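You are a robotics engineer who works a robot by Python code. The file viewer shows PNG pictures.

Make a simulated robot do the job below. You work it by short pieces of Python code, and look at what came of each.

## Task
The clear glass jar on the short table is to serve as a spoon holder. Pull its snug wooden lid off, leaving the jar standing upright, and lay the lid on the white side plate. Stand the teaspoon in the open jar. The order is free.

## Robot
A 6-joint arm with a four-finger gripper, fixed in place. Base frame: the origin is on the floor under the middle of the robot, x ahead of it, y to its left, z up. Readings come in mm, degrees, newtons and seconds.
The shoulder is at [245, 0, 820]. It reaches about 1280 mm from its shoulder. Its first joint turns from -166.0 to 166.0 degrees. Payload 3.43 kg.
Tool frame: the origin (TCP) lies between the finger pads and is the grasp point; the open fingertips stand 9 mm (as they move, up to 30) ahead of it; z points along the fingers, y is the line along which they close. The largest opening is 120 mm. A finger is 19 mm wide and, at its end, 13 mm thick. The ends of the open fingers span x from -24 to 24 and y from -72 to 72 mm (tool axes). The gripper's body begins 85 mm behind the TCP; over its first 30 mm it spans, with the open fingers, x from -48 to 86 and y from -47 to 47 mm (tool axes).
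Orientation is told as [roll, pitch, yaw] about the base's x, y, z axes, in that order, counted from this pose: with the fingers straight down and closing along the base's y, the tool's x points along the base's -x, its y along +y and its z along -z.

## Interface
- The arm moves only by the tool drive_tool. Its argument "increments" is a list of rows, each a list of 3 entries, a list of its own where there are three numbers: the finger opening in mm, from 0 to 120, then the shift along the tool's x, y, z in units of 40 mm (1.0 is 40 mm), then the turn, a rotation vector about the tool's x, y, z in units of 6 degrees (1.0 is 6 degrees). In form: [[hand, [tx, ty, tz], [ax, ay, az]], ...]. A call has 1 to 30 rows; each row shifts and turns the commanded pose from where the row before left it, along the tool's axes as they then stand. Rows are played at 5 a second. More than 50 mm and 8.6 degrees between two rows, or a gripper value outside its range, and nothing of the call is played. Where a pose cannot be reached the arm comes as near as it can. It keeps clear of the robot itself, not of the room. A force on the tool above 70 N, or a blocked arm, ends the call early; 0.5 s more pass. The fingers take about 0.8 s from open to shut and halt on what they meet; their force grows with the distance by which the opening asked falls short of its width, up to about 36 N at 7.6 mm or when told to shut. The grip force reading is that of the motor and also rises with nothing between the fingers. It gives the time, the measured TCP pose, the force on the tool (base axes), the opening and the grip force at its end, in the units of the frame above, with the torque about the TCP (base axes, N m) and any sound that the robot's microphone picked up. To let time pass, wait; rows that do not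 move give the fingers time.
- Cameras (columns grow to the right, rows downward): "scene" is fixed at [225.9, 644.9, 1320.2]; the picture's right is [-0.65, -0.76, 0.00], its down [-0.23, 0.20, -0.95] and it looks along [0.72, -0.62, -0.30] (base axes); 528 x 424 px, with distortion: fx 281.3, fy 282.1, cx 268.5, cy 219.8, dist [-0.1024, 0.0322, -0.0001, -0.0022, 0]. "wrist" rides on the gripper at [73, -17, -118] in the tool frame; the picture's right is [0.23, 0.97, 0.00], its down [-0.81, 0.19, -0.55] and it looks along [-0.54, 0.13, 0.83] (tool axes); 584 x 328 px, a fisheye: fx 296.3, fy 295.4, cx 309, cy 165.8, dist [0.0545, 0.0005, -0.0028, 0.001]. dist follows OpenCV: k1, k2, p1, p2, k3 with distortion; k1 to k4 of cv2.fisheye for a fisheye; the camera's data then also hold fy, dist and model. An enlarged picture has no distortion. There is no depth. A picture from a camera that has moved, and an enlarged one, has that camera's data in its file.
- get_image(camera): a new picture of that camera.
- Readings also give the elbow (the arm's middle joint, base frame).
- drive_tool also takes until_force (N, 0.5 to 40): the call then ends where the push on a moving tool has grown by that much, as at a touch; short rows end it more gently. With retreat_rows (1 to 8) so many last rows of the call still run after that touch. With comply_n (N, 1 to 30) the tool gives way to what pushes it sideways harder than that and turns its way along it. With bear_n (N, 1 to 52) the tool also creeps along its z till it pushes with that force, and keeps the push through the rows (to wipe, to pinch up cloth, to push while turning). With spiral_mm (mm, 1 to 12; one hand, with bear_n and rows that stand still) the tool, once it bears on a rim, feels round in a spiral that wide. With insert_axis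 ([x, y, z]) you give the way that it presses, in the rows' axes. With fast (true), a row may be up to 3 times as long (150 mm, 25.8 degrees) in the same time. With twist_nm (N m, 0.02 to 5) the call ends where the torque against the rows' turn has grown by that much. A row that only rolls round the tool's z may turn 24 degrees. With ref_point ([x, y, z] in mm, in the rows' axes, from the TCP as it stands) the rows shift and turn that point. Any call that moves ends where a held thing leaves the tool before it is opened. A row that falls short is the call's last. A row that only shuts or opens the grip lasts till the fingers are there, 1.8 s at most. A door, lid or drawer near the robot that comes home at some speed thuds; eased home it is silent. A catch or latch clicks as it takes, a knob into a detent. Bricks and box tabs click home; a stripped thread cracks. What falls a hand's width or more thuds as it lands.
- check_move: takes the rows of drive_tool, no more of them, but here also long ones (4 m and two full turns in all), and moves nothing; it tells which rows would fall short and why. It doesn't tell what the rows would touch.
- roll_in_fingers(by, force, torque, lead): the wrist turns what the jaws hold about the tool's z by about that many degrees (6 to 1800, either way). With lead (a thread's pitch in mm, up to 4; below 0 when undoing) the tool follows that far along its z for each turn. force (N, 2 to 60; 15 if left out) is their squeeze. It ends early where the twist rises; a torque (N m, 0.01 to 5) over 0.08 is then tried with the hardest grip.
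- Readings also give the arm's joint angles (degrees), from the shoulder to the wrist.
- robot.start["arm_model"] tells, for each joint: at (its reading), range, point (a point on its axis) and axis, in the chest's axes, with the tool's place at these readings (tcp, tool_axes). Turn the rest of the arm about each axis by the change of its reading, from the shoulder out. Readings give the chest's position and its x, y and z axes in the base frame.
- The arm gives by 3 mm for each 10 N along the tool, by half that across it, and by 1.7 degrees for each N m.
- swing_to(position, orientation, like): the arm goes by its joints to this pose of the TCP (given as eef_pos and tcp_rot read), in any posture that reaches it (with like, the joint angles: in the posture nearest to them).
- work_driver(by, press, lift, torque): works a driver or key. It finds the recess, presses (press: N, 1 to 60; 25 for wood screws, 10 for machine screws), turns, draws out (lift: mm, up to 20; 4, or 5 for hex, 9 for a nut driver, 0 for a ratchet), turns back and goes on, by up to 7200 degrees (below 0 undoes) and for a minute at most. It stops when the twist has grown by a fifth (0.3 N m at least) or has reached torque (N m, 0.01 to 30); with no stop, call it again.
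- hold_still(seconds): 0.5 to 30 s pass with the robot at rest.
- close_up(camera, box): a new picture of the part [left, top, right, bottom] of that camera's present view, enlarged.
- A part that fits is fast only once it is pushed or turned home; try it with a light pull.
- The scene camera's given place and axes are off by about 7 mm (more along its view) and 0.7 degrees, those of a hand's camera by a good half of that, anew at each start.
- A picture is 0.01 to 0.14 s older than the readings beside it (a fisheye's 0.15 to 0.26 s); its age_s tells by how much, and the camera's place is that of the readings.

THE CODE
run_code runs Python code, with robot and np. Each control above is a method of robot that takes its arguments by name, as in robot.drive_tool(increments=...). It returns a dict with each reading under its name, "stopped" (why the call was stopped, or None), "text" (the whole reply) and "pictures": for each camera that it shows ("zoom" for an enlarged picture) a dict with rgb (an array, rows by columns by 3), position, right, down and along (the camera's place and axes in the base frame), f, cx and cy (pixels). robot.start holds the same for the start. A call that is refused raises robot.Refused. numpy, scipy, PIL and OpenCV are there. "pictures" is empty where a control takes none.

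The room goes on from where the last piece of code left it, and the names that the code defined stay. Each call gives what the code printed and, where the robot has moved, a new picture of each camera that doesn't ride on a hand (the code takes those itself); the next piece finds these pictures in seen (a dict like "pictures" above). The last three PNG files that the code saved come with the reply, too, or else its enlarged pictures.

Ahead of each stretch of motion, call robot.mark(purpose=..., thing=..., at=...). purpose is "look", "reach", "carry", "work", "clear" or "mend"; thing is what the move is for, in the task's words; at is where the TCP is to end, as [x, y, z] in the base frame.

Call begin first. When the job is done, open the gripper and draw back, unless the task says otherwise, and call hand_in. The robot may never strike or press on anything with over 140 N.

Request:
begin()

```text
The code runs in /workdir/runs/start0.
clock: 0.0
eef_pos: [465.1, 43.3, 1063.5]
tcp_rot: [0.0, 0.1, -0.1]
ft_force: [-0.1, 0.7, -0.5]
moment: [0.04, 0.02, -0.05]
gripper_width: 119.3
finger_force: 0.1
joint angles: [-12.0, -40.1, 0.0, 75.4, -0.1, 89.3, 12.0]
elbow: [-68.5, -67.7, 1201.9]
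chest position: [257.1, 0.1, 815.8]
chest axes: [[0.9999, 0.0, -0.0132], [0.0, 1.0, 0.0], [0.0132, 0.0, 0.9999]]
at 0 s; pictures: scene
```

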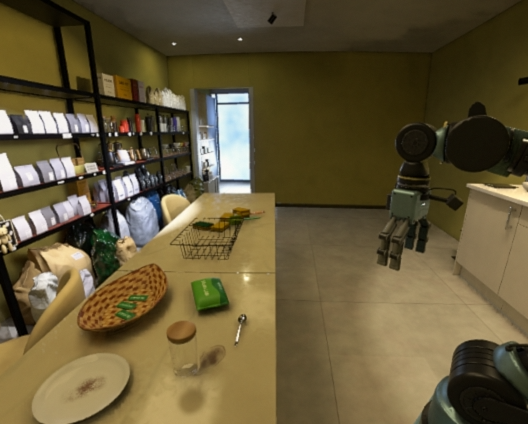

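```python
print(robot.start.keys())
for k,v in robot.start.items():
    if k not in ('pictures','text'): print(k, v)
for c,p in robot.start['pictures'].items():
    print(c,{k:v for k,v in p.items() if k!='rgb'})
from PIL import Image
r=robot.close_up(camera='scene',box=[140,290,280,402]); z1=r['pictures']['zoom']
print({k:v for k,v in z1.items() if k!='rgb'}, z1['rgb'].shape)
Image.fromarray(z1['rgb']).save('z1.png')
r=robot.get_image(camera='wrist'); w0=r['pictures']['wrist']
print({k:v for k,v in w0.items() if k!='rgb'})
Image.fromarray(w0['rgb']).save('w0.png')
r=robot.close_up(camera='scene',box=[0,230,264,424]); z2=r['pictures']['zoom']
Image.fromarray(z2['rgb']).save('z2.png')
```

```text
dict_keys(['stopped', 'text', 'clock', 'eef_pos', 'tcp_rot', 'ft_force', 'moment', 'gripper_width', 'finger_force', 'joint angles', 'elbow', 'chest position', 'chest axes', 'pictures', 'arm_model'])
stopped None
clock 0.0
eef_pos [465.1, 43.3, 1063.5]
tcp_rot [0.0, 0.1, -0.1]
ft_force [-0.1, 0.7, -0.5]
moment [0.04, 0.02, -0.05]
gripper_width 119.3
finger_force 0.1
joint angles [-12.0, -40.1, 0.0, 75.4, -0.1, 89.3, 12.0]
elbow [-68.5, -67.7, 1201.9]
chest position [257.1, 0.1, 815.8]
chest axes [[0.9999, 0.0, -0.0132], [0.0, 1.0, 0.0], [0.0132, 0.0, 0.9999]]
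arm_model {'at': [-12.01, -40.06, 0.0, 75.42, -0.12, 89.31, 12.0], 'range': [[-164.0, 164.0], [-52.0, 84.0], [0.0, 0.0], [28.0, 167.0], [-164.0, 164.0], [-115.0, 115.0], [-172.0, 172.0]], 'point': [[-8.7, 0.0, -156.6], [-10.8, 0.0, 3.4], [-106.4, -20.0, 116.5], [-329.5, -66.7, 380.5], [87.3, 22.2, 497.3], [185.1, 43.0, 498.6], [186.7, 43.1, 433.6]], 'axis': [[0.0132, 0.0, -0.9999], [0.0, 0.0, 0.0], [0.0, 0.0, 0.0], [0.0, 0.0, 0.0], [0.978, 0.2081, 0.0129], [-0.208, 0.9781, -0.0048], [0.0253, 0.0005, -0.9997]], 'slides': [False, False, False, False, False, False, False], 'tcp': [191.2, 43.2, 255.6], 'tool_axes': [[-0.9997, -0.0001, -0.0253], [-0.0001, 1.0, 0.0005], [0.0253, 0.0005, -0.9997]]}
scene {'position': array([ 225.9,  644.9, 1320.2]), 'right': array([-0.654 , -0.7565,  0.    ]), 'down': array([-0.2273,  0.1965, -0.9538]), 'along': array([ 0.7215, -0.6238, -0.3005]), 'f': 281.3, 'cx': 268.5, 'cy': 219.8, 'fy': 282.1, 'dist': array([-1.024e-01,  3.220e-02, -1.000e-04, -2.200e-03,  0.000e+00]), 'model': 'radial', 'age_s': 0.107}
wrist {'position': array([ 390.4,   24.6, 1181.2]), 'right': array([-2.306e-01,  9.730e-01, -8.000e-04]), 'down': array([0.8101, 0.1924, 0.5538]), 'along': array([ 0.5391,  0.1271, -0.8326]), 'f': 296.3, 'cx': 309.0, 'cy': 165.8, 'fy': 295.4, 'dist': array([ 0.0545,  0.0005, -0.0028,  0.001 ]), 'model': 'fisheye', 'age_s': 0.209}
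{'position': array([ 225.9,  644.9, 1320.2]), 'right': array([-0.654 , -0.7565,  0.    ]), 'down': array([-0.2273,  0.1965, -0.9538]), 'along': array([ 0.7215, -0.6238, -0.3005]), 'f': 983.7, 'cx': 479.1, 'cy': -246.6, 'age_s': 0.107} (425, 528, 3)
{'position': array([ 390.4,   24.6, 1181.2]), 'right': array([-2.306e-01,  9.730e-01, -8.000e-04]), 'down': array([0.8101, 0.1924, 0.5538]), 'along': array([ 0.5391,  0.1271, -0.8326]), 'f': 296.3, 'cx': 309.0, 'cy': 165.8, 'fy': 295.4, 'dist': array([ 0.0545,  0.0005, -0.0028,  0.001 ]), 'model': 'fisheye', 'age_s': 0.209}
at 0 s; pictures: z1.png, w0.png, z2.png
```

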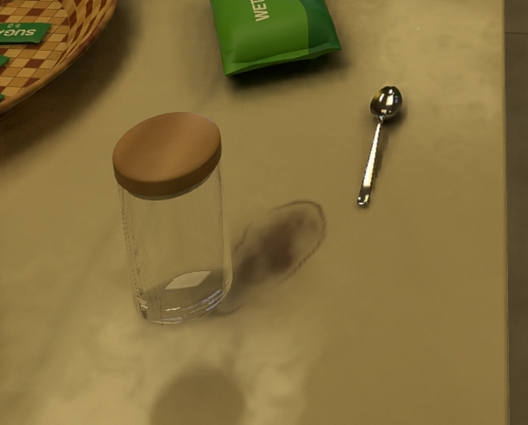

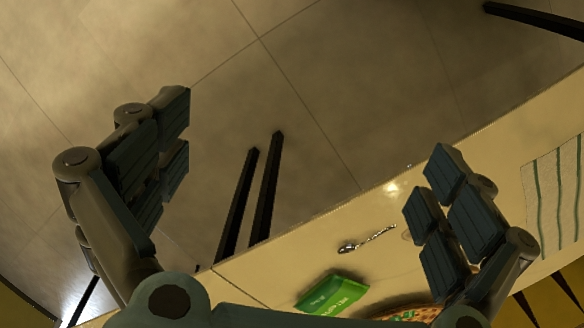

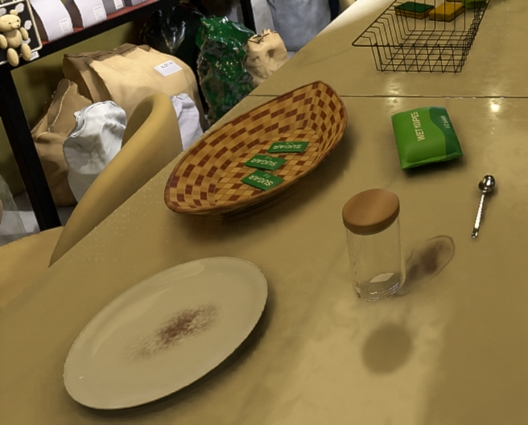

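```python
import cv2
from scipy.spatial.transform import Rotation as Rot
def ray(p,u,v):
    if p.get('model')=='fisheye':
        K=np.array([[p['f'],0,p['cx']],[0,p['fy'],p['cy']],[0,0,1.]])
        x,y=cv2.fisheye.undistortPoints(np.array([[[u,v]]],float),K,np.array(p['dist'],float))[0,0]
    elif p.get('model')=='radial':
        K=np.array([[p['f'],0,p['cx']],[0,p['fy'],p['cy']],[0,0,1.]])
        x,y=cv2.undistortPoints(np.array([[[u,v]]],float),K,np.array(p['dist'],float))[0,0]
    else:
        x,y=(u-p['cx'])/p['f'],(v-p['cy'])/p['f']
    d=x*np.array(p['right'])+y*np.array(p['down'])+np.array(p['along'])
    return np.array(p['position'],float),d/np.linalg.norm(d)
def proj(p,P):
    P=np.atleast_2d(P).astype(float)-p['position']
    c=np.stack([P@p['right'],P@p['down'],P@p['along']],1)
    if p.get('model') in('fisheye','radial'):
        K=np.array([[p['f'],0,p['cx']],[0,p['fy'],p['cy']],[0,0,1.]])
        if p['model']=='fisheye':
            return cv2.fisheye.projectPoints(c[None],np.zeros(3),np.zeros(3),K,np.array(p['dist'],float))[0][0]
        return cv2.projectPoints(c,np.zeros(3),np.zeros(3),K,np.array(p['dist'],float))[0][:,0]
    return np.stack([p['f']*c[:,0]/c[:,2]+p['cx'],p['f']*c[:,1]/c[:,2]+p['cy']],1)
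def onz(p,u,v,z):
    o,d=ray(p,u,v); return o+d*(z-o[2])/d[2]
def tri(*rs):
    A=np.zeros((3,3));b=np.zeros(3)
    for o,d in rs:
        M=np.eye(3)-np.outer(d,d);A+=M;b+=M@o
    P=np.linalg.solve(A,b)
    return P,[round(float(np.linalg.norm(np.cross(P-o,d))),1) for o,d in rs]
def zoom(cam,box,name,s=2):
    z=robot.close_up(camera=cam,box=box)['pictures']['zoom']
    im=Image.fromarray(z['rgb']); im.resize((im.width*s,im.height*s),Image.LANCZOS).save(name)
    return z
zw=zoom('wrist',[280,190,460,328],'zw.png')
zs=zoom('scene',[185,270,275,350],'zs.png')
zj=zoom('scene',[140,312,228,383],'zj.png')
for z in (zw,zs,zj): print(z['rgb'].shape,z['f'],z['cx'],z['cy'],z['along'])
```

```text
(584, 584, 3) 818.0 87.5 -9.1 [ 0.5391  0.1271 -0.8326]
(425, 528, 3) 1433.7 465.0 -256.1 [ 0.7215 -0.6238 -0.3005]
(425, 528, 3) 1535.8 743.0 -508.4 [ 0.7215 -0.6238 -0.3005]
at 0 s; pictures: zw.png, zs.png, zj.png
```

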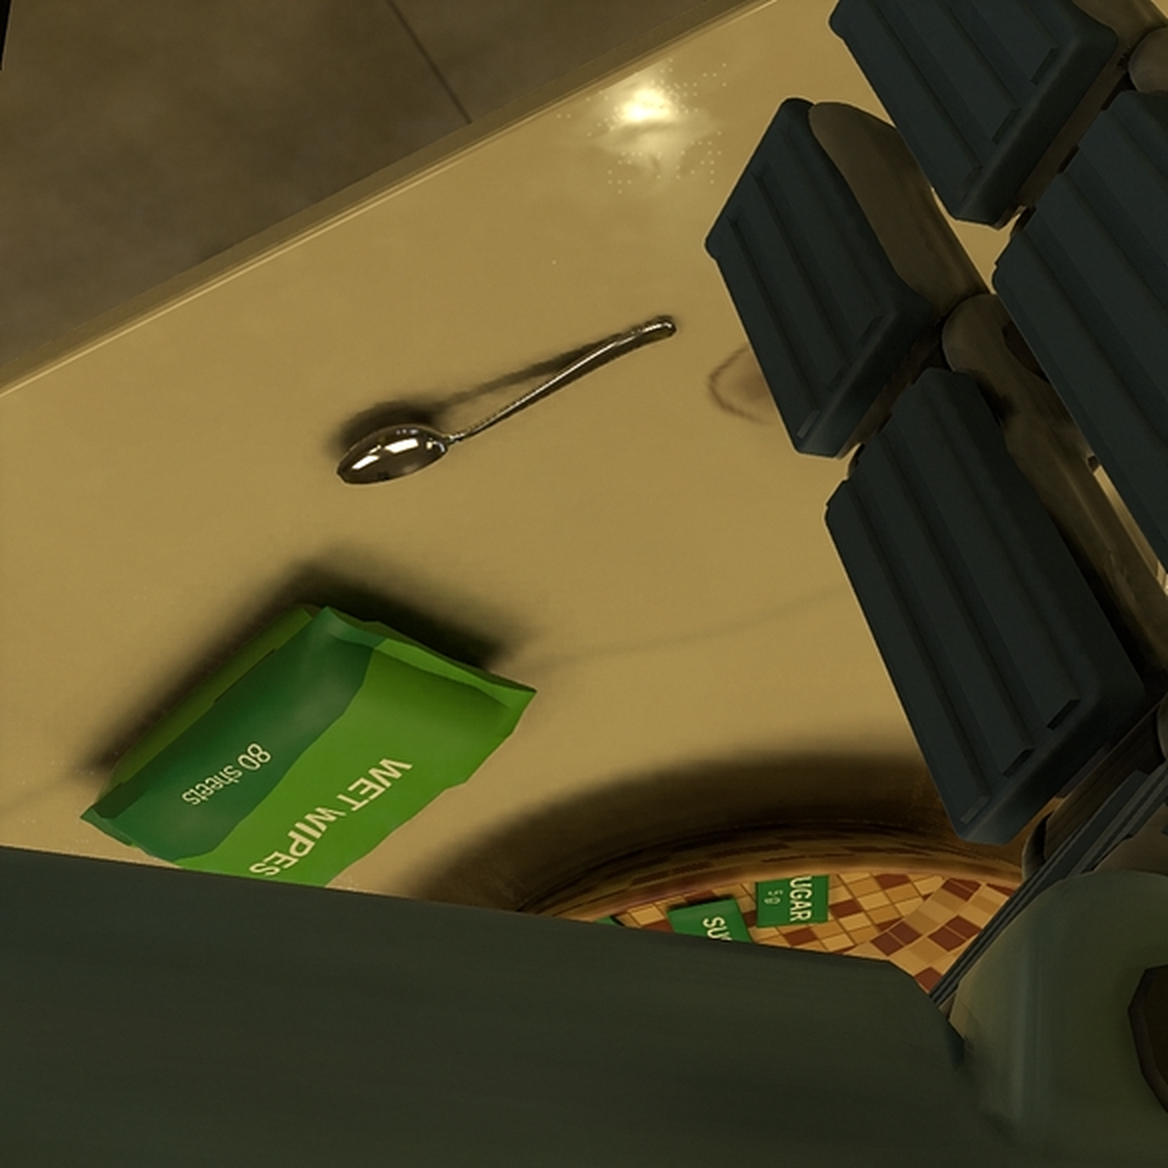

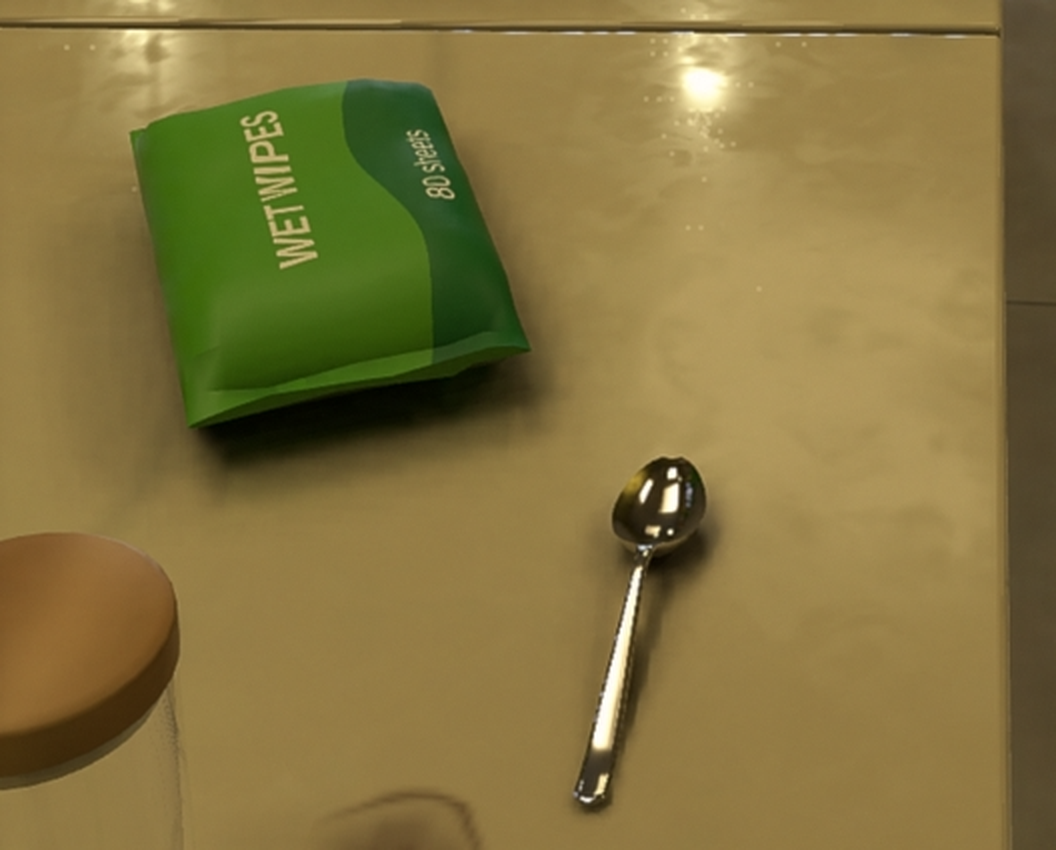

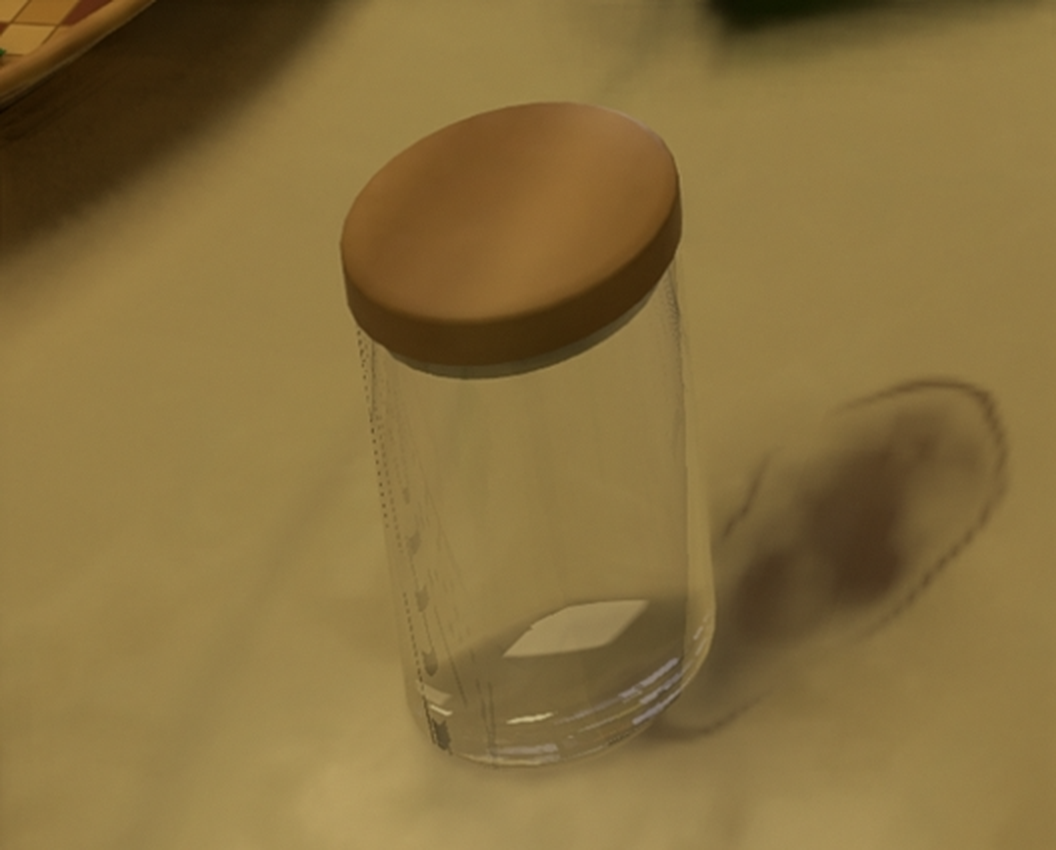

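```python
def R2(z,u,v,s=2): return ray(z,(u+.5)/s-.5,(v+.5)/s-.5)
pairs={'handle end':((675,325),(589,806)),'bowl tip':((338,473),(677,458)),'neck':((452,438),(645,552)),
'pack corner':((536,690),(528,350)),'pack corner alt':((536,690),(191,426)),'pack corner2':((327,607),(528,350)),'8':((262,752),(441,192)),'W':((405,765),(298,264))}
for k,(a,b) in pairs.items():
    P,e=tri(R2(zw,*a),R2(zs,*b)); print(k,P.round(1),e)
```

```text
handle end [767.7 301.4 750.7] [4.5, 4.5]
bowl tip [864.  201.2 759.8] [4.2, 4.2]
neck [832.5 236.3 761.5] [4.7, 4.7]
pack corner [852.5 262.7 840.6] [11.2, 11.2]
pack corner alt [963.7 316.2 771.1] [3.8, 3.8]
pack corner2 [927.6 214.4 772.5] [4.2, 4.2]
8 [994.6 204.4 796.1] [3.7, 3.7]
W [987.8 263.4 796.6] [4.5, 4.5]
at 0 s; pictures: none, as the robot has not moved
```

```python
from scipy.optimize import least_squares
def Z2(z,u,v,h,s=2): return onz(z,(u+.5)/s-.5,(v+.5)/s-.5,h)
def fitc(pts):
    pts=np.array(pts)[:,:2]
    f=lambda q: np.linalg.norm(pts-q[:2],axis=1)-q[2]
    r=least_squares(f,[*pts.mean(0),30]); return r.x.round(1),np.abs(r.fun).max().round(1)
top=[(342,245),(365,190),(430,135),(500,108),(560,101),(630,117),(672,155),(676,190),(640,245),(560,298),(470,320),(400,312),(358,285)]
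bot=[(410,715),(440,752),(520,768),(600,752),(670,710),(712,650)]
print('bottom',fitc([Z2(zj,*q,752) for q in bot]))
for h in (850,860,870,880,890,900): print(h,fitc([Z2(zj,*q,h) for q in top]))
pl=[(65,375),(85,330),(130,287),(180,264),(220,257),(255,265),(268,290),(255,325),(215,365),(160,398),(110,409),(75,399)]
for h in (760,770): print('plate',fitc([onz(z2,*q,h) for q in pl]))
sc=robot.start['pictures']['scene']
for q in [(275,420),(275,272),(275,195),(128,272),(0,365)]: print(q,onz(sc,*q,750).round())
for q in [(280,235),(410,168),(584,65),(215,270)]: print(q,onz(w0,*q,750).round())
print(robot.start['text'])
```

```text
bottom (array([781.3, 442.2,  35. ]), np.float64(0.5))
850 (array([806.1, 433.6,  35.8]), np.float64(0.9))
860 (array([793.7, 438.1,  35.1]), np.float64(0.9))
870 (array([781.4, 442.6,  34.3]), np.float64(0.9))
880 (array([769.1, 447.1,  33.5]), np.float64(0.9))
890 (array([756.7, 451.6,  32.8]), np.float64(0.8))
900 (array([744.4, 456.1,  32. ]), np.float64(0.8))
plate (array([877.5, 659.6, 100.6]), np.float64(2.1))
plate (array([865.9, 659.3,  98.8]), np.float64(2.1))
(275, 420) [528. 365. 750.]
(275, 272) [1019.  -77.  750.]
(275, 195) [ 2138. -1089.   750.]
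(128, 272) [1425.  409.  750.]
(0, 365) [1095.  826.  750.]
(280, 235) [855.  71. 750.]
(410, 168) [632. 270. 750.]
(584, 65) [333. 534. 750.]
(215, 270) [1028.  -65.  750.]
clock: 0.0
eef_pos: [465.1, 43.3, 1063.5]
tcp_rot: [0.0, 0.1, -0.1]
ft_force: [-0.1, 0.7, -0.5]
moment: [0.04, 0.02, -0.05]
gripper_width: 119.3
finger_force: 0.1
joint angles: [-12.0, -40.1, 0.0, 75.4, -0.1, 89.3, 12.0]
elbow: [-68.5, -67.7, 1201.9]
chest position: [257.1, 0.1, 815.8]
chest axes: [[0.9999, 0.0, -0.0132], [0.0, 1.0, 0.0], [0.0132, 0.0, 0.9999]]
at 0 s; pictures: none, as the robot has not moved
```

```python
from scipy.spatial.transform import Slerp
R0=np.diag([-1.,1,-1])
def Rof(rpy): return Rot.from_euler('xyz',rpy,degrees=True).as_matrix()@R0
def rpyof(R): return Rot.from_matrix(R@R0.T).as_euler('xyz',degrees=True)
state={'r':robot.start}
def cur():
    r=state['r']; return np.array(r['eef_pos'],float),Rof(r['tcp_rot'])
def rows_from(poses,p=None,R=None):
    if p is None: p,R=cur()
    rows=[]
    for g,q,Q in poses:
        t=R.T@(np.array(q)-p)/40; a=Rot.from_matrix(R.T@Q).as_rotvec(degrees=True)/6
        rows.append([float(g),[float(x) for x in t],[float(x) for x in a]]); p,R=np.array(q,float),Q
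    return rows
def ease(n):
    s=np.arange(1,n+1)/n; return 0.5*s+0.5*(3*s**2-2*s**3) if n>2 else s
def line(q,Q,g0,g1,n,p=None,R=None):
    if p is None: p,R=cur()
    sl=Slerp([0,1],Rot.from_matrix([R,Q]))
    return [(g0+(g1-g0)*s,p+(np.array(q)-p)*s,sl(min(s,1)).as_matrix()) for s in ease(n)]
def show(r):
    print({k:r.get(k) for k in ('stopped','clock','eef_pos','tcp_rot','ft_force','moment','gripper_width','finger_force','joint angles')})
    ex=[l for l in r['text'].split('\n') if not any(l.startswith(k) for k in ('clock','eef_pos','tcp_rot','ft_force','moment','gripper_width','finger_force','joint angles','elbow','chest'))]
    if ex: print(ex)
def go(poses,**kw):
    r=robot.drive_tool(increments=rows_from(poses),**kw); state['r']=r; show(r); return r
tgt=[781,442,965]
ps=line(tgt,Rof([0,0,-20]),120,95,14)
print(robot.check_move(increments=rows_from(ps))['text'])
robot.mark(purpose='reach',thing='wooden lid',at=[781,442,886])
r=go(ps)
w1=robot.get_image(camera='wrist')['pictures']['wrist']; r1=r
Image.fromarray(w1['rgb']).resize((1168,656),Image.LANCZOS).save('w1.png')
p,R=cur(); print(R.T@(w1['position']-p), R.T@w1['along'],R.T@w1['right'])
```

```text
every row is in reach
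{'stopped': None, 'clock': 4.0, 'eef_pos': [778.2, 442.5, 966.9], 'tcp_rot': [0.1, -0.1, -19.8], 'ft_force': [-1.3, -0.3, -0.4], 'moment': [0.02, 0.04, 0.0], 'gripper_width': 95.3, 'finger_force': 0.1, 'joint angles': [-40.5, 16.9, 0.0, 100.0, -0.5, 89.2, 60.3]}
["joints allow a turn about the tool's z of: [110.0, -230.0]"]
[  73.55932205  -18.37982789 -118.06082359] [-0.53780078  0.1288129   0.833266  ] [ 0.23043323  0.97307305 -0.00160386]
at 4 s; pictures: scene, w1.png
```

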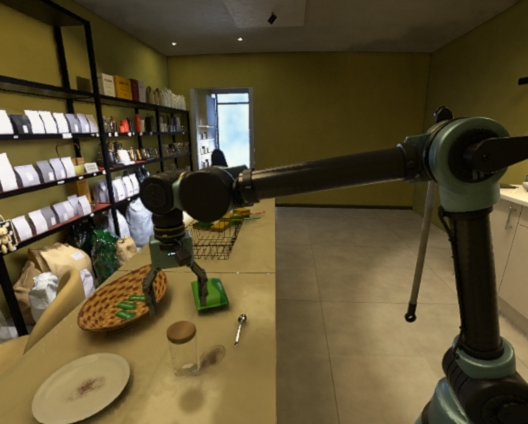

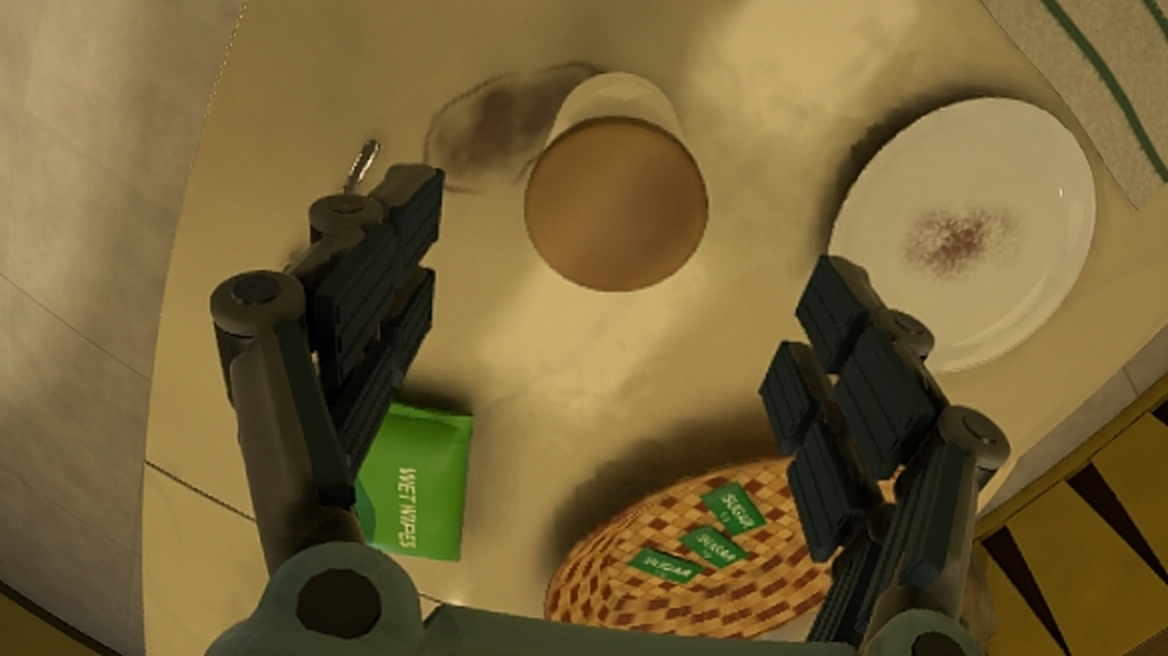

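```python
zw1=zoom('wrist',[245,25,375,155],'zw1.png')
zs1=zoom('scene',[125,255,245,385],'zs1.png')
zw1b=zoom('wrist',[150,40,480,328],'zw1b.png')
for z in (zw1,zs1,zw1b): print(z['rgb'].shape,z['f'],z['cx'],z['cy'],z['position'])
```

```text
(584, 584, 3) 1215.9 287.2 628.3 [ 702.5  450.  1084.8]
(425, 528, 3) 862.5 531.4 -107.9 [ 225.9  644.9 1320.2]
(584, 584, 3) 432.5 278.8 254.6 [ 702.5  450.  1084.8]
at 4 s; pictures: zw1.png, zs1.png, zw1b.png
```

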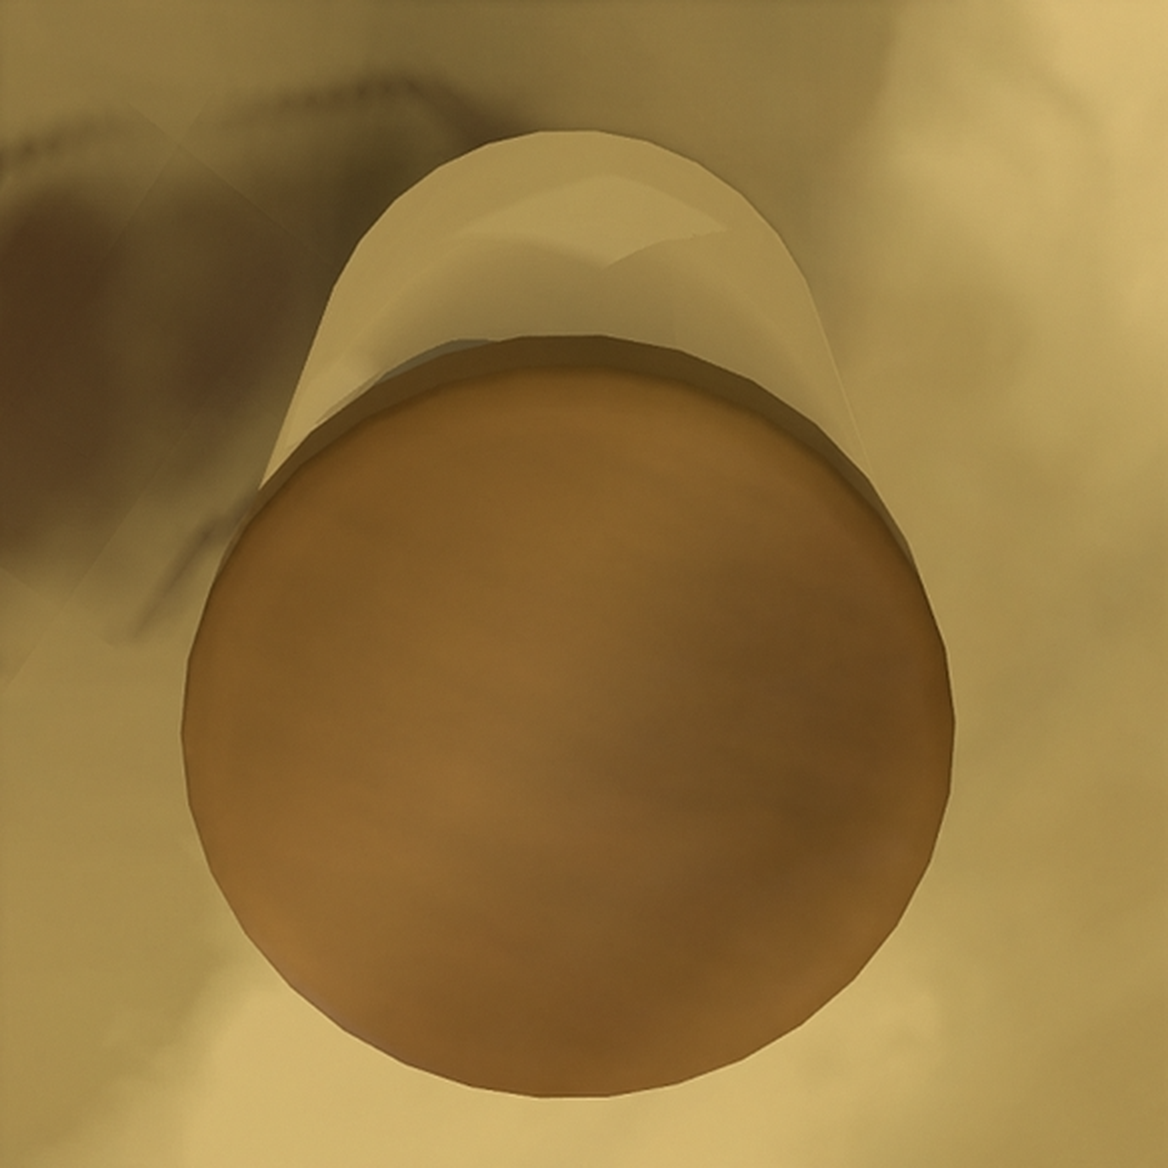

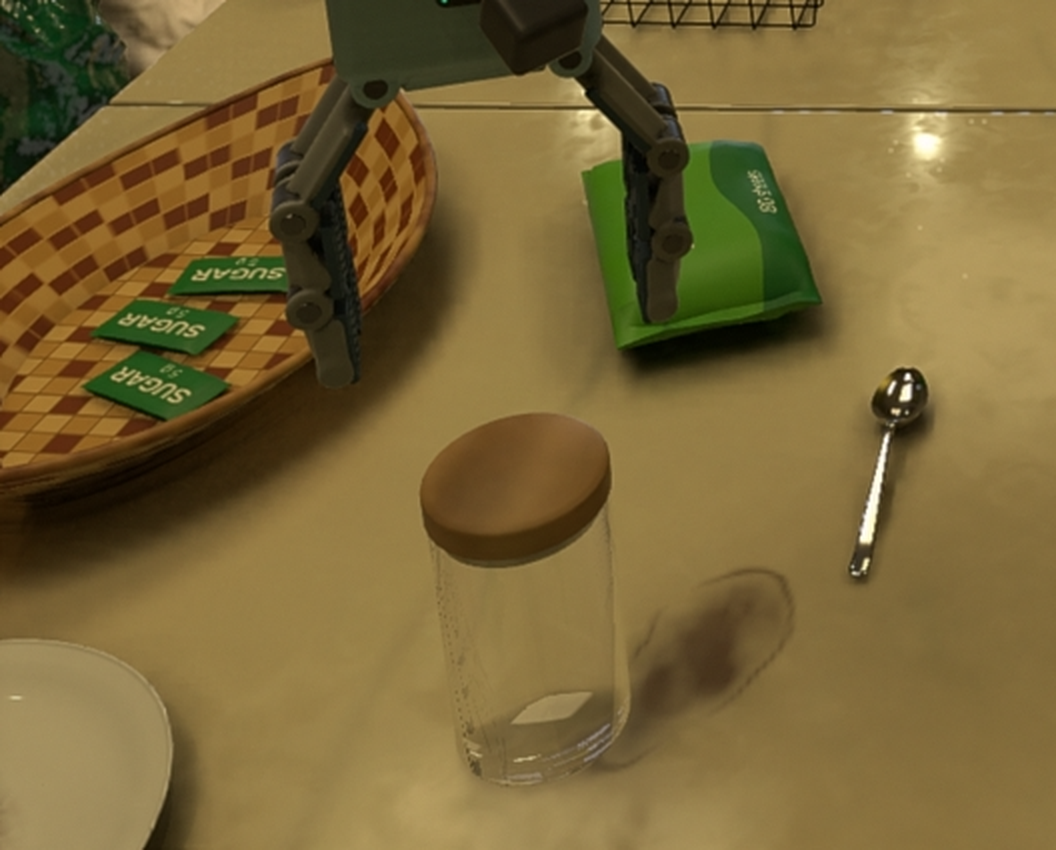

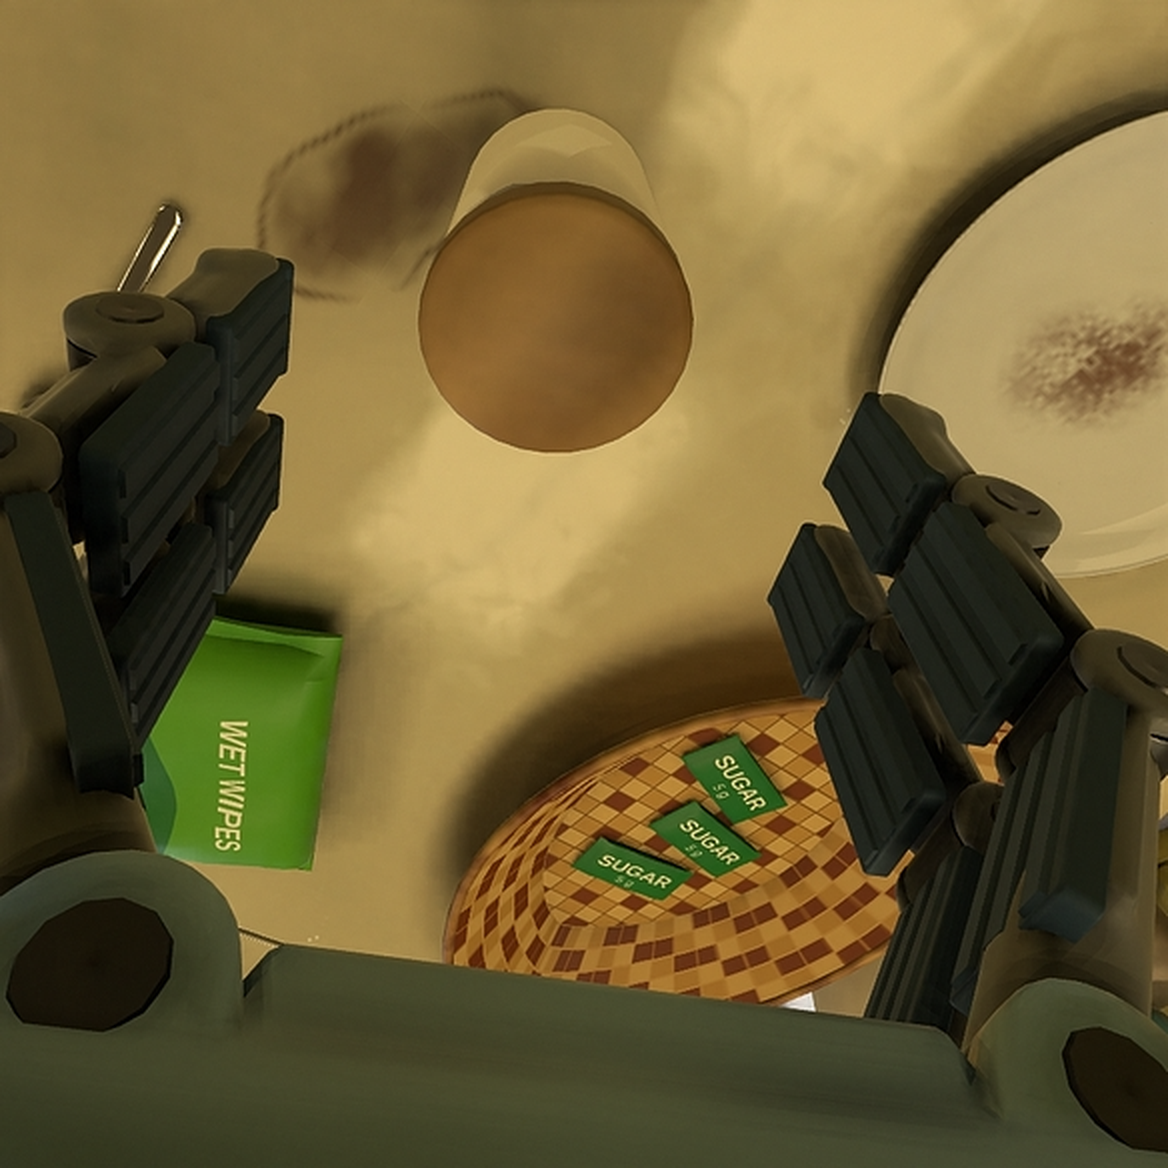

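```python
p,R=cur()
def totool(z,u,v,yv,p=p,R=R):
    o,d=R2(z,u,v); o=R.T@(o-p); d=R.T@d; return o+d*(yv-o[1])/d[1]
L=[(293,262),(289,370),(283,417),(279,505)]; Rr=[(866,394),(823,455),(803,524),(767,598)]
for q in L: print(totool(zw1b,*q,-47.6).round(1))
for q in Rr: print(totool(zw1b,*q,47.6).round(1))
lidtop=[(182,735),(189,805),(243,928),(346,1030),(470,1085),(608,1097),(742,1062),(853,980),(931,860),(955,722),(946,650),(915,575),(800,448),(660,377),(570,366),(440,388),(310,455),(215,590)]
lidbot=[(260,492),(315,430),(380,385),(450,353),(525,336),(600,335),(680,350),(752,380),(820,425),(875,485)]
jb=[(330,295),(358,243),(400,197),(480,147),(540,131),(597,131),(650,143),(740,193),(780,238),(808,288)]
for h in (860,865,870,875): print(h,'wrist',fitc([Z2(zw1,*q,h) for q in lidtop]),'scene',fitc([Z2(zj,*q,h) for q in top]))
for h in (850,855,860): print(h,'lidbot',fitc([Z2(zw1,*q,h) for q in lidbot]))
for h in (745,750,755,760): print(h,'jarbot',fitc([Z2(zw1,*q,h) for q in jb]))
print('handle end w0-w1',tri(R2(zw,675,325),R2(zw1b,174,207)),'s-w1',tri(R2(zs,589,806),R2(zw1b,174,207)))
print('W',tri(R2(zw,405,765),R2(zw1b,234,723)),tri(R2(zs,298,264),R2(zw1b,234,723)))
print('corner',tri(R2(zw,536,690),R2(zw1b,342,634)),tri(R2(zs,191,426),R2(zw1b,342,634)))
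# finger tips from scene
for q in [(358,381),(644,320)]:
    o,d=R2(zs1,*q); o=R.T@(o-p); d=R.T@d; print(o+d*(24-o[0])/d[0])
```

```text
[ 24.5 -47.6  11.3]
[  5.3 -47.6  13.7]
[ -2.6 -47.6  11.7]
[-21.8 -47.6  13.3]
[22.6 47.6 15. ]
[ 7.4 47.6 20. ]
[-5.1 47.6 15.3]
[-23.7  47.6  15.6]
860 wrist (array([793.9, 439.7,  37.6]), np.float64(0.5)) scene (array([793.7, 438.1,  35.1]), np.float64(0.9))
865 wrist (array([791.9, 439.9,  36.8]), np.float64(0.5)) scene (array([787.6, 440.4,  34.7]), np.float64(0.9))
870 wrist (array([789.8, 440.1,  36. ]), np.float64(0.5)) scene (array([781.4, 442.6,  34.3]), np.float64(0.9))
875 wrist (array([787.8, 440.4,  35.1]), np.float64(0.5)) scene (array([775.2, 444.9,  33.9]), np.float64(0.9))
850 lidbot (array([793.5, 439.9,  37.7]), np.float64(0.1))
855 lidbot (array([791.5, 440.1,  36.9]), np.float64(0.1))
860 lidbot (array([789.6, 440.3,  36.1]), np.float64(0.1))
745 jarbot (array([790.1, 440.5,  35.4]), np.float64(0.1))
750 jarbot (array([788.9, 440.7,  34.9]), np.float64(0.1))
755 jarbot (array([787.6, 440.8,  34.4]), np.float64(0.1))
760 jarbot (array([786.3, 440.9,  33.8]), np.float64(0.1))
handle end w0-w1 (array([770.09098506, 300.3419497 , 755.46362565]), [0.5, 0.5]) s-w1 (array([774.40407561, 293.39154027, 737.34243587]), [1.5, 1.5])
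W (array([993.35149265, 263.91892619, 799.4814713 ]), [0.9, 0.9]) (array([1039.05376462,  235.75065745,  755.82248978]), [1.0, 1.0])
corner (array([967.92488036, 316.87502922, 773.05808516]), [0.3, 0.3]) (array([991.38042782, 304.02450419, 745.70834494]), [1.0, 1.0])
[24.         49.14990686 25.02763276]
[ 24.         -48.77102231  24.56245206]
at 4 s; pictures: none, as the robot has not moved
```

```python
def nrm(z,u,v,s=2):
    o,d=R2(z,u,v,s); C=np.stack([z['right'],z['down'],z['along']],1); c=C.T@d; return c/np.linalg.norm(c)
def Cof(z):
    C=np.stack([z['right'],z['down'],z['along']],1); U,_,V=np.linalg.svd(C); return U@V
camT=np.array([73.7,-18.2,-118.]); 
pose0=(np.array(robot.start['eef_pos']),Rof(robot.start['tcp_rot'])); pose1=cur()
camR=pose1[1].T@Cof(w1)
views={'s':None,'w0':w0,'w1':w1}
pts={'hend':[('w0',zw,675,325),('s',zs,589,806),('w1',zw1b,174,207)],
'W':[('w0',zw,405,765),('s',zs,298,264),('w1',zw1b,234,723)],
'c1':[('w0',zw,536,690),('s',zs,191,426),('w1',zw1b,342,634)],
'c2':[('s',zs,130,131),('w1',zw1b,311,869)],
'c3':[('w0',zw,327,607),('s',zs,528,350)],
'tip':[('w0',zw,338,473),('s',zs,677,458)],'neck':[('w0',zw,452,438),('s',zs,645,552)],'8':[('w0',zw,262,752),('s',zs,441,192)]}
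for i,(a,b) in enumerate([((229,386),(682,757)),((167,420),(736,734)),((84,386),(787,803)),((140,352),(737,823)),((237,319),(650,824)),((198,354),(694,801)),((92,335),(761,853)),((168,294),(692,872)),((194,257),(667,899))]):
    pts['sug%d'%i]=[('s',zs1,*a),('w1',zw1b,*b)]
circ={'lid':[('w1',zw1,*q) for q in lidtop]+[('s',zj,*q) for q in top],
      'lidbot':[('w1',zw1,*q) for q in lidbot]+[('s',zj,*q) for q in [(350,310),(385,345),(450,365),(520,362),(600,331),(660,280)]],
      'jb':[('w1',zw1,*q) for q in jb]+[('s',zj,*q) for q in bot[1:]]}
# tool-fixed points: (view,zoom,u,v, func(params)->tool xyz, pose view)
toolobs=[]
for q,x in zip(L,(24,5,-5,-24)): toolobs.append(('w1',zw1b,*q,(lambda t,x=x:[x,-47.6,t[0]]),'w1',1.2))
for q,x in zip(Rr,(24,5,-5,-24)): toolobs.append(('w1',zw1b,*q,(lambda t,x=x:[x,47.6,t[0]]),'w1',1.2))
for q,x in zip([(829,24),(783,100),(706,243)],(5,-5,-24)): toolobs.append(('w0',zw,*q,(lambda t,x=x:[x,59.7,t[1]]),'w0',1.2))
for q,x,y in [((189,89),24,-59.7),((189,141),-5,-59.7),((188,172),-24,-59.7),((439,142),24,59.7)]: toolobs.append(('w0',w0,2*q[0]+.5,2*q[1]+.5,(lambda t,x=x,y=y:[x,y,t[1]]),'w0',1.2))
toolobs+= [('s',zs1,358,381,lambda t:[24,47.6,t[0]],'w1',1.5),('s',zs1,644,320,lambda t:[24,-47.6,t[0]],'w1',1.5),
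 ('s',zs1,309,310,lambda t:[t[2],t[3],t[4]],'w1',.7),('s',zs1,676,238,lambda t:[t[2],-t[3],t[4]],'w1',.7),
 ('w1',zw1b,1015,497,lambda t:[t[2],t[3],t[4]],'w1',.5),('w1',zw1b,130,308,lambda t:[t[2],-t[3],t[4]],'w1',.5),
 ('s',zs1,294,219,lambda t:[t[5],t[6],t[7]],'w1',.7),('s',zs1,667,154,lambda t:[t[5],-t[6],t[7]],'w1',.7),
 ('w1',w1,978,431,lambda t:[t[5],t[6],t[7]],'w1',.7),('w1',w1,255,289,lambda t:[t[5],-t[6],t[7]],'w1',.7)]
def campose(v,x):
    if v=='s': return sc['position']+x[0:3], Rot.from_rotvec(x[3:6],degrees=True).as_matrix()@Cof(sc)
    pv,Rv=toolpose(v,x)
    return pv+Rv@(camT+x[6:9]), Rv@Rot.from_rotvec(x[9:12],degrees=True).as_matrix()@camR
def toolpose(v,x):
    w=views[v]; Rv=Cof(w)@camR.T; return w['position']-Rv@camT,Rv
def ba():
    names=list(pts)
    P0=[tri(*[R2(z,u,v) for _,z,u,v in pts[n]])[0] for n in names]
    x0=np.r_[np.zeros(12),[14,9,24,57,-15,24,60,-45],[788,441,870,35,858,35,752,35],np.ravel(P0)]
    N={}
    def nn(z,u,v):
        k=(id(z),u,v)
        if k not in N: N[k]=nrm(z,u,v)
        return N[k]
    def f(x):
        cams={v:campose(v,x) for v in views}; res=[x[0:3]/5,x[3:6]/.5,x[6:9]/2.7,x[9:12]/.27,[(x[13]-9)/1.]]
        t=x[12:20]; c=x[20:28]
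        def pr(v,z,u,w,P,s):
            o,C=cams[v]; d=C@nn(z,u,w); return np.cross(P-o,d)/s
        for i,n in enumerate(names):
            for v,z,u,w in pts[n]: res.append(pr(v,z,u,w,x[28+3*i:31+3*i],1.2))
        for v,z,u,w,fn,pv,s in toolobs:
            a,B=toolpose(pv,x); res.append(pr(v,z,u,w,a+B@np.array(fn(t)),s))
        for n,(h,rad) in (('lid',c[2:4]),('lidbot',c[4:6]),('jb',c[6:8])):
            for v,z,u,w in circ[n]:
                o,C=cams[v]; d=C@nn(z,u,w); Q=o+d*(h-o[2])/d[2]; res.append([(np.linalg.norm(Q[:2]-c[:2])-rad)/1.0])
        return np.concatenate(res)
    s=least_squares(f,x0,loss='soft_l1'); x=s.x
    sd=np.sqrt(np.diag(np.linalg.inv(s.jac.T@s.jac)))
    np.set_printoptions(suppress=True,precision=2,linewidth=150)
    print('scene',x[:6],'wrist',x[6:12]); print('tool',x[12:20],sd[12:20]); print('jar',x[20:28],sd[20:28]); print('cost',s.cost,len(s.fun))
    for i,n in enumerate(names): print(n,x[28+3*i:31+3*i])
    return x
X=ba(); print(toolpose('w1',X)[0],toolpose('w0',X)[0])
```

```text
scene [ 3.51 -5.33 -2.66 -0.01 -0.28  0.35] wrist [ 0.26  0.71  4.63  0.1  -0.1   0.11]
tool [ 20.13   8.55  24.11  60.68 -10.38  23.89  60.83 -44.83] [1.56 1.12 0.85 0.64 1.75 1.19 0.66 1.7 ]
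jar [787.96 440.56 870.33  34.86 858.94  35.06 752.29  34.59] [0.81 0.49 2.02 0.3  2.1  0.55 2.61 0.61]
cost 18.956656678763274 261
hend [770.84 300.01 750.28]
W [994.02 262.93 794.72]
c1 [968.72 315.86 769.03]
c2 [1134.67  256.54  779.18]
c3 [932.89 213.88 770.54]
tip [868.7  200.62 758.16]
neck [836.62 235.61 760.15]
8 [1000.77  204.    793.87]
sug0 [1089.54  475.6   756.49]
sug1 [1079.08  506.72  755.21]
sug2 [1129.48  533.61  761.95]
sug3 [1141.6   504.67  763.05]
sug4 [1146.66  454.88  757.2 ]
sug5 [1124.38  480.9   759.5 ]
sug6 [1176.64  519.79  760.96]
sug7 [1193.27  477.96  759.65]
sug8 [1198.59  460.89  773.4 ]
[778.27 442.28 966.96] [ 464.28   42.56 1063.28]
at 4 s; pictures: none, as the robot has not moved
```

```python
def fix(z,cam):
    z=dict(z); C=Cof(z)
    if cam=='scene':
        z['position']=sc['position']+X[0:3]; C=Rot.from_rotvec(X[3:6],degrees=True).as_matrix()@C
    else:
        Rv=C@camR.T; z['position']=z['position']+Rv@X[6:9]; C=Rv@Rot.from_rotvec(X[9:12],degrees=True).as_matrix()@camR
    z['right'],z['down'],z['along']=C.T; return z
def tipz(w): return 30-54.5+np.sqrt(54.5**2-(w/2-16.8)**2)
p,R=cur(); Rl=Rof([0,0,-20])
ps=line([788,440.6,925],Rl,95,86,3)+line([788,440.6,889],Rl,86,82,4,p=np.array([788,440.6,925.]),R=Rl)
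robot.mark(purpose='reach',thing='wooden lid',at=[788,440.6,889])
r=go(ps)
zw2=fix(zoom('wrist',[170,60,450,328],'zw2.png'),'wrist')
zs2=fix(zoom('scene',[140,295,228,366],'zs2.png'),'scene')
```

```text
{'stopped': None, 'clock': 5.7, 'eef_pos': [789.0, 439.5, 886.4], 'tcp_rot': [0.2, 0.1, -20.3], 'ft_force': [-0.5, 0.1, 0.1], 'moment': [0.01, 0.03, -0.03], 'gripper_width': 82.8, 'finger_force': 0.0, 'joint angles': [-39.8, 20.0, 0.0, 109.4, -0.3, 89.3, 60.1]}
["joints allow a turn about the tool's z of: [110.0, -230.0]"]
at 6 s; pictures: scene, zw2.png, zs2.png
```

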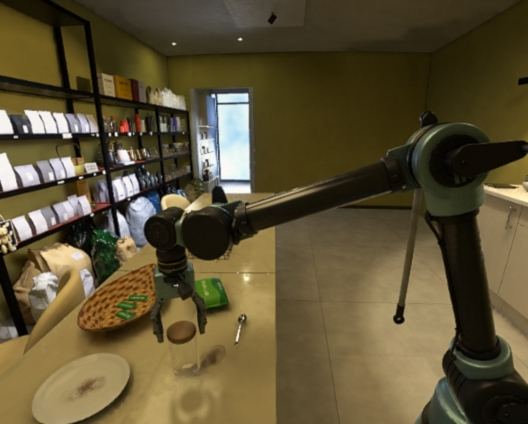

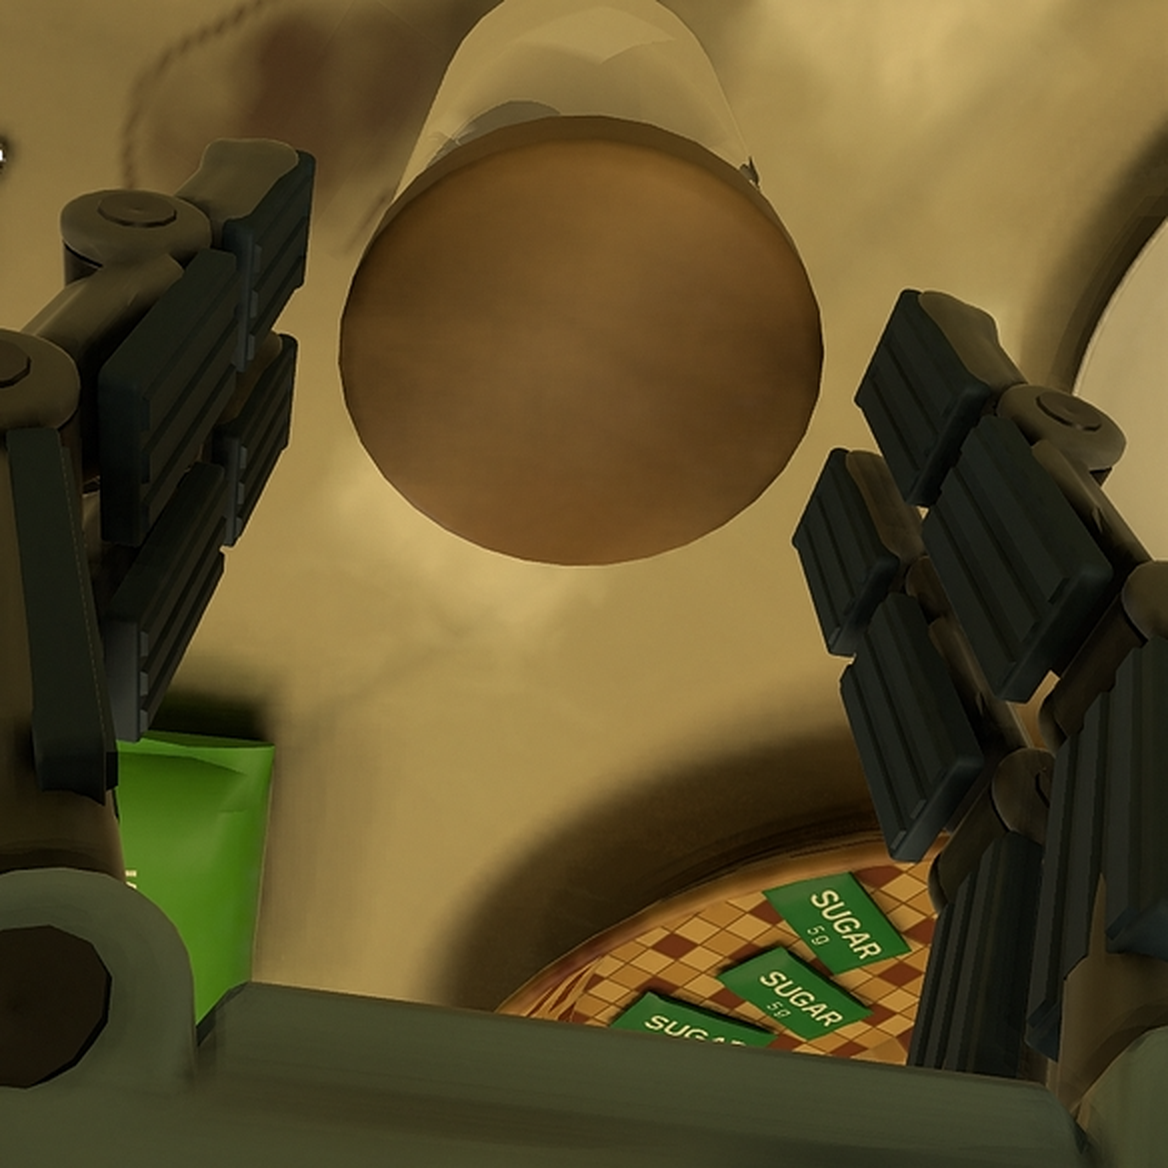

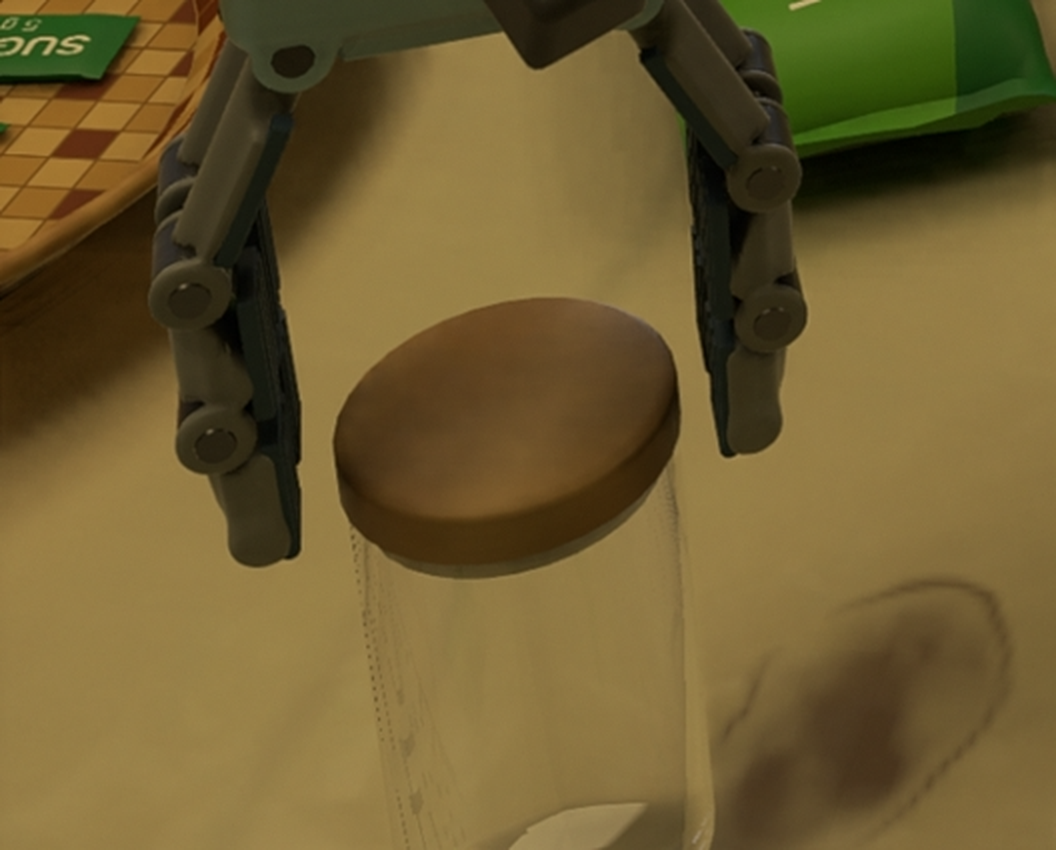

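```python
w2=robot.get_image(camera='wrist')['pictures']['wrist']
def camtcp(w):
    Rv=Cof(w)@camR.T; return w['position']-Rv@camT,Rv
p2,Rr2=camtcp(w2); print(p2,rpyof(Rr2))
lid2=[(339,350),(345,400),(378,470),(440,527),(527,561),(620,564),(710,538),(780,483),(818,405),(824,350),(812,290),(760,205),(680,155),(590,138),(490,153),(400,213),(355,280)]
for h in (866,868,870,872,874): print(h,fitc([Z2(zw2,*q,h) for q in lid2]),fitc([Z2(fix(zw1,'wrist'),*q,h) for q in lidtop]))
for q in [(315,156),(303,280),(297,340),(287,440)]: print(totool(zw2,*q,-41.4,p2,Rr2))
for q in [(903,291),(855,399),(832,450),(792,540)]: print(totool(zw2,*q,41.4,p2,Rr2))
for q in [(297,556),(722,455)]:
    o,d=R2(zs2,*q); o=Rr2.T@(o-p2); d=Rr2.T@d; t=o+d*(24-o[0])/d[0]; print(t,p2+Rr2@t)
print(tipz(82.8),tipz(69))
```

```text
[788.26 440.12 887.13] [  0.09   0.07 -20.31]
866 (array([788.9, 440.4,  35.5]), np.float64(0.5)) (array([789.8, 440.2,  35.9]), np.float64(0.5))
868 (array([787.8, 440.5,  35. ]), np.float64(0.5)) (array([789. , 440.3,  35.5]), np.float64(0.5))
870 (array([786.6, 440.7,  34.4]), np.float64(0.5)) (array([788.2, 440.4,  35.2]), np.float64(0.5))
872 (array([785.5, 440.8,  33.9]), np.float64(0.5)) (array([787.4, 440.5,  34.9]), np.float64(0.5))
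874 (array([784.4, 440.9,  33.4]), np.float64(0.5)) (array([786.6, 440.6,  34.5]), np.float64(0.5))
[ 22.96 -41.4   23.86]
[  4.78 -41.4   23.84]
[ -4.88 -41.4   23.67]
[-22.55 -41.4   23.37]
[22.89 41.4  23.04]
[ 4.64 41.4  23.14]
[-4.94 41.4  23.31]
[-23.33  41.4   23.42]
[24.   42.85 24.07] [780.6  488.68 863.16]
[ 24.   -41.07  23.85] [751.48 409.98 863.25]
24.132190984984426 27.045707871752036
at 6 s; pictures: none, as the robot has not moved
```

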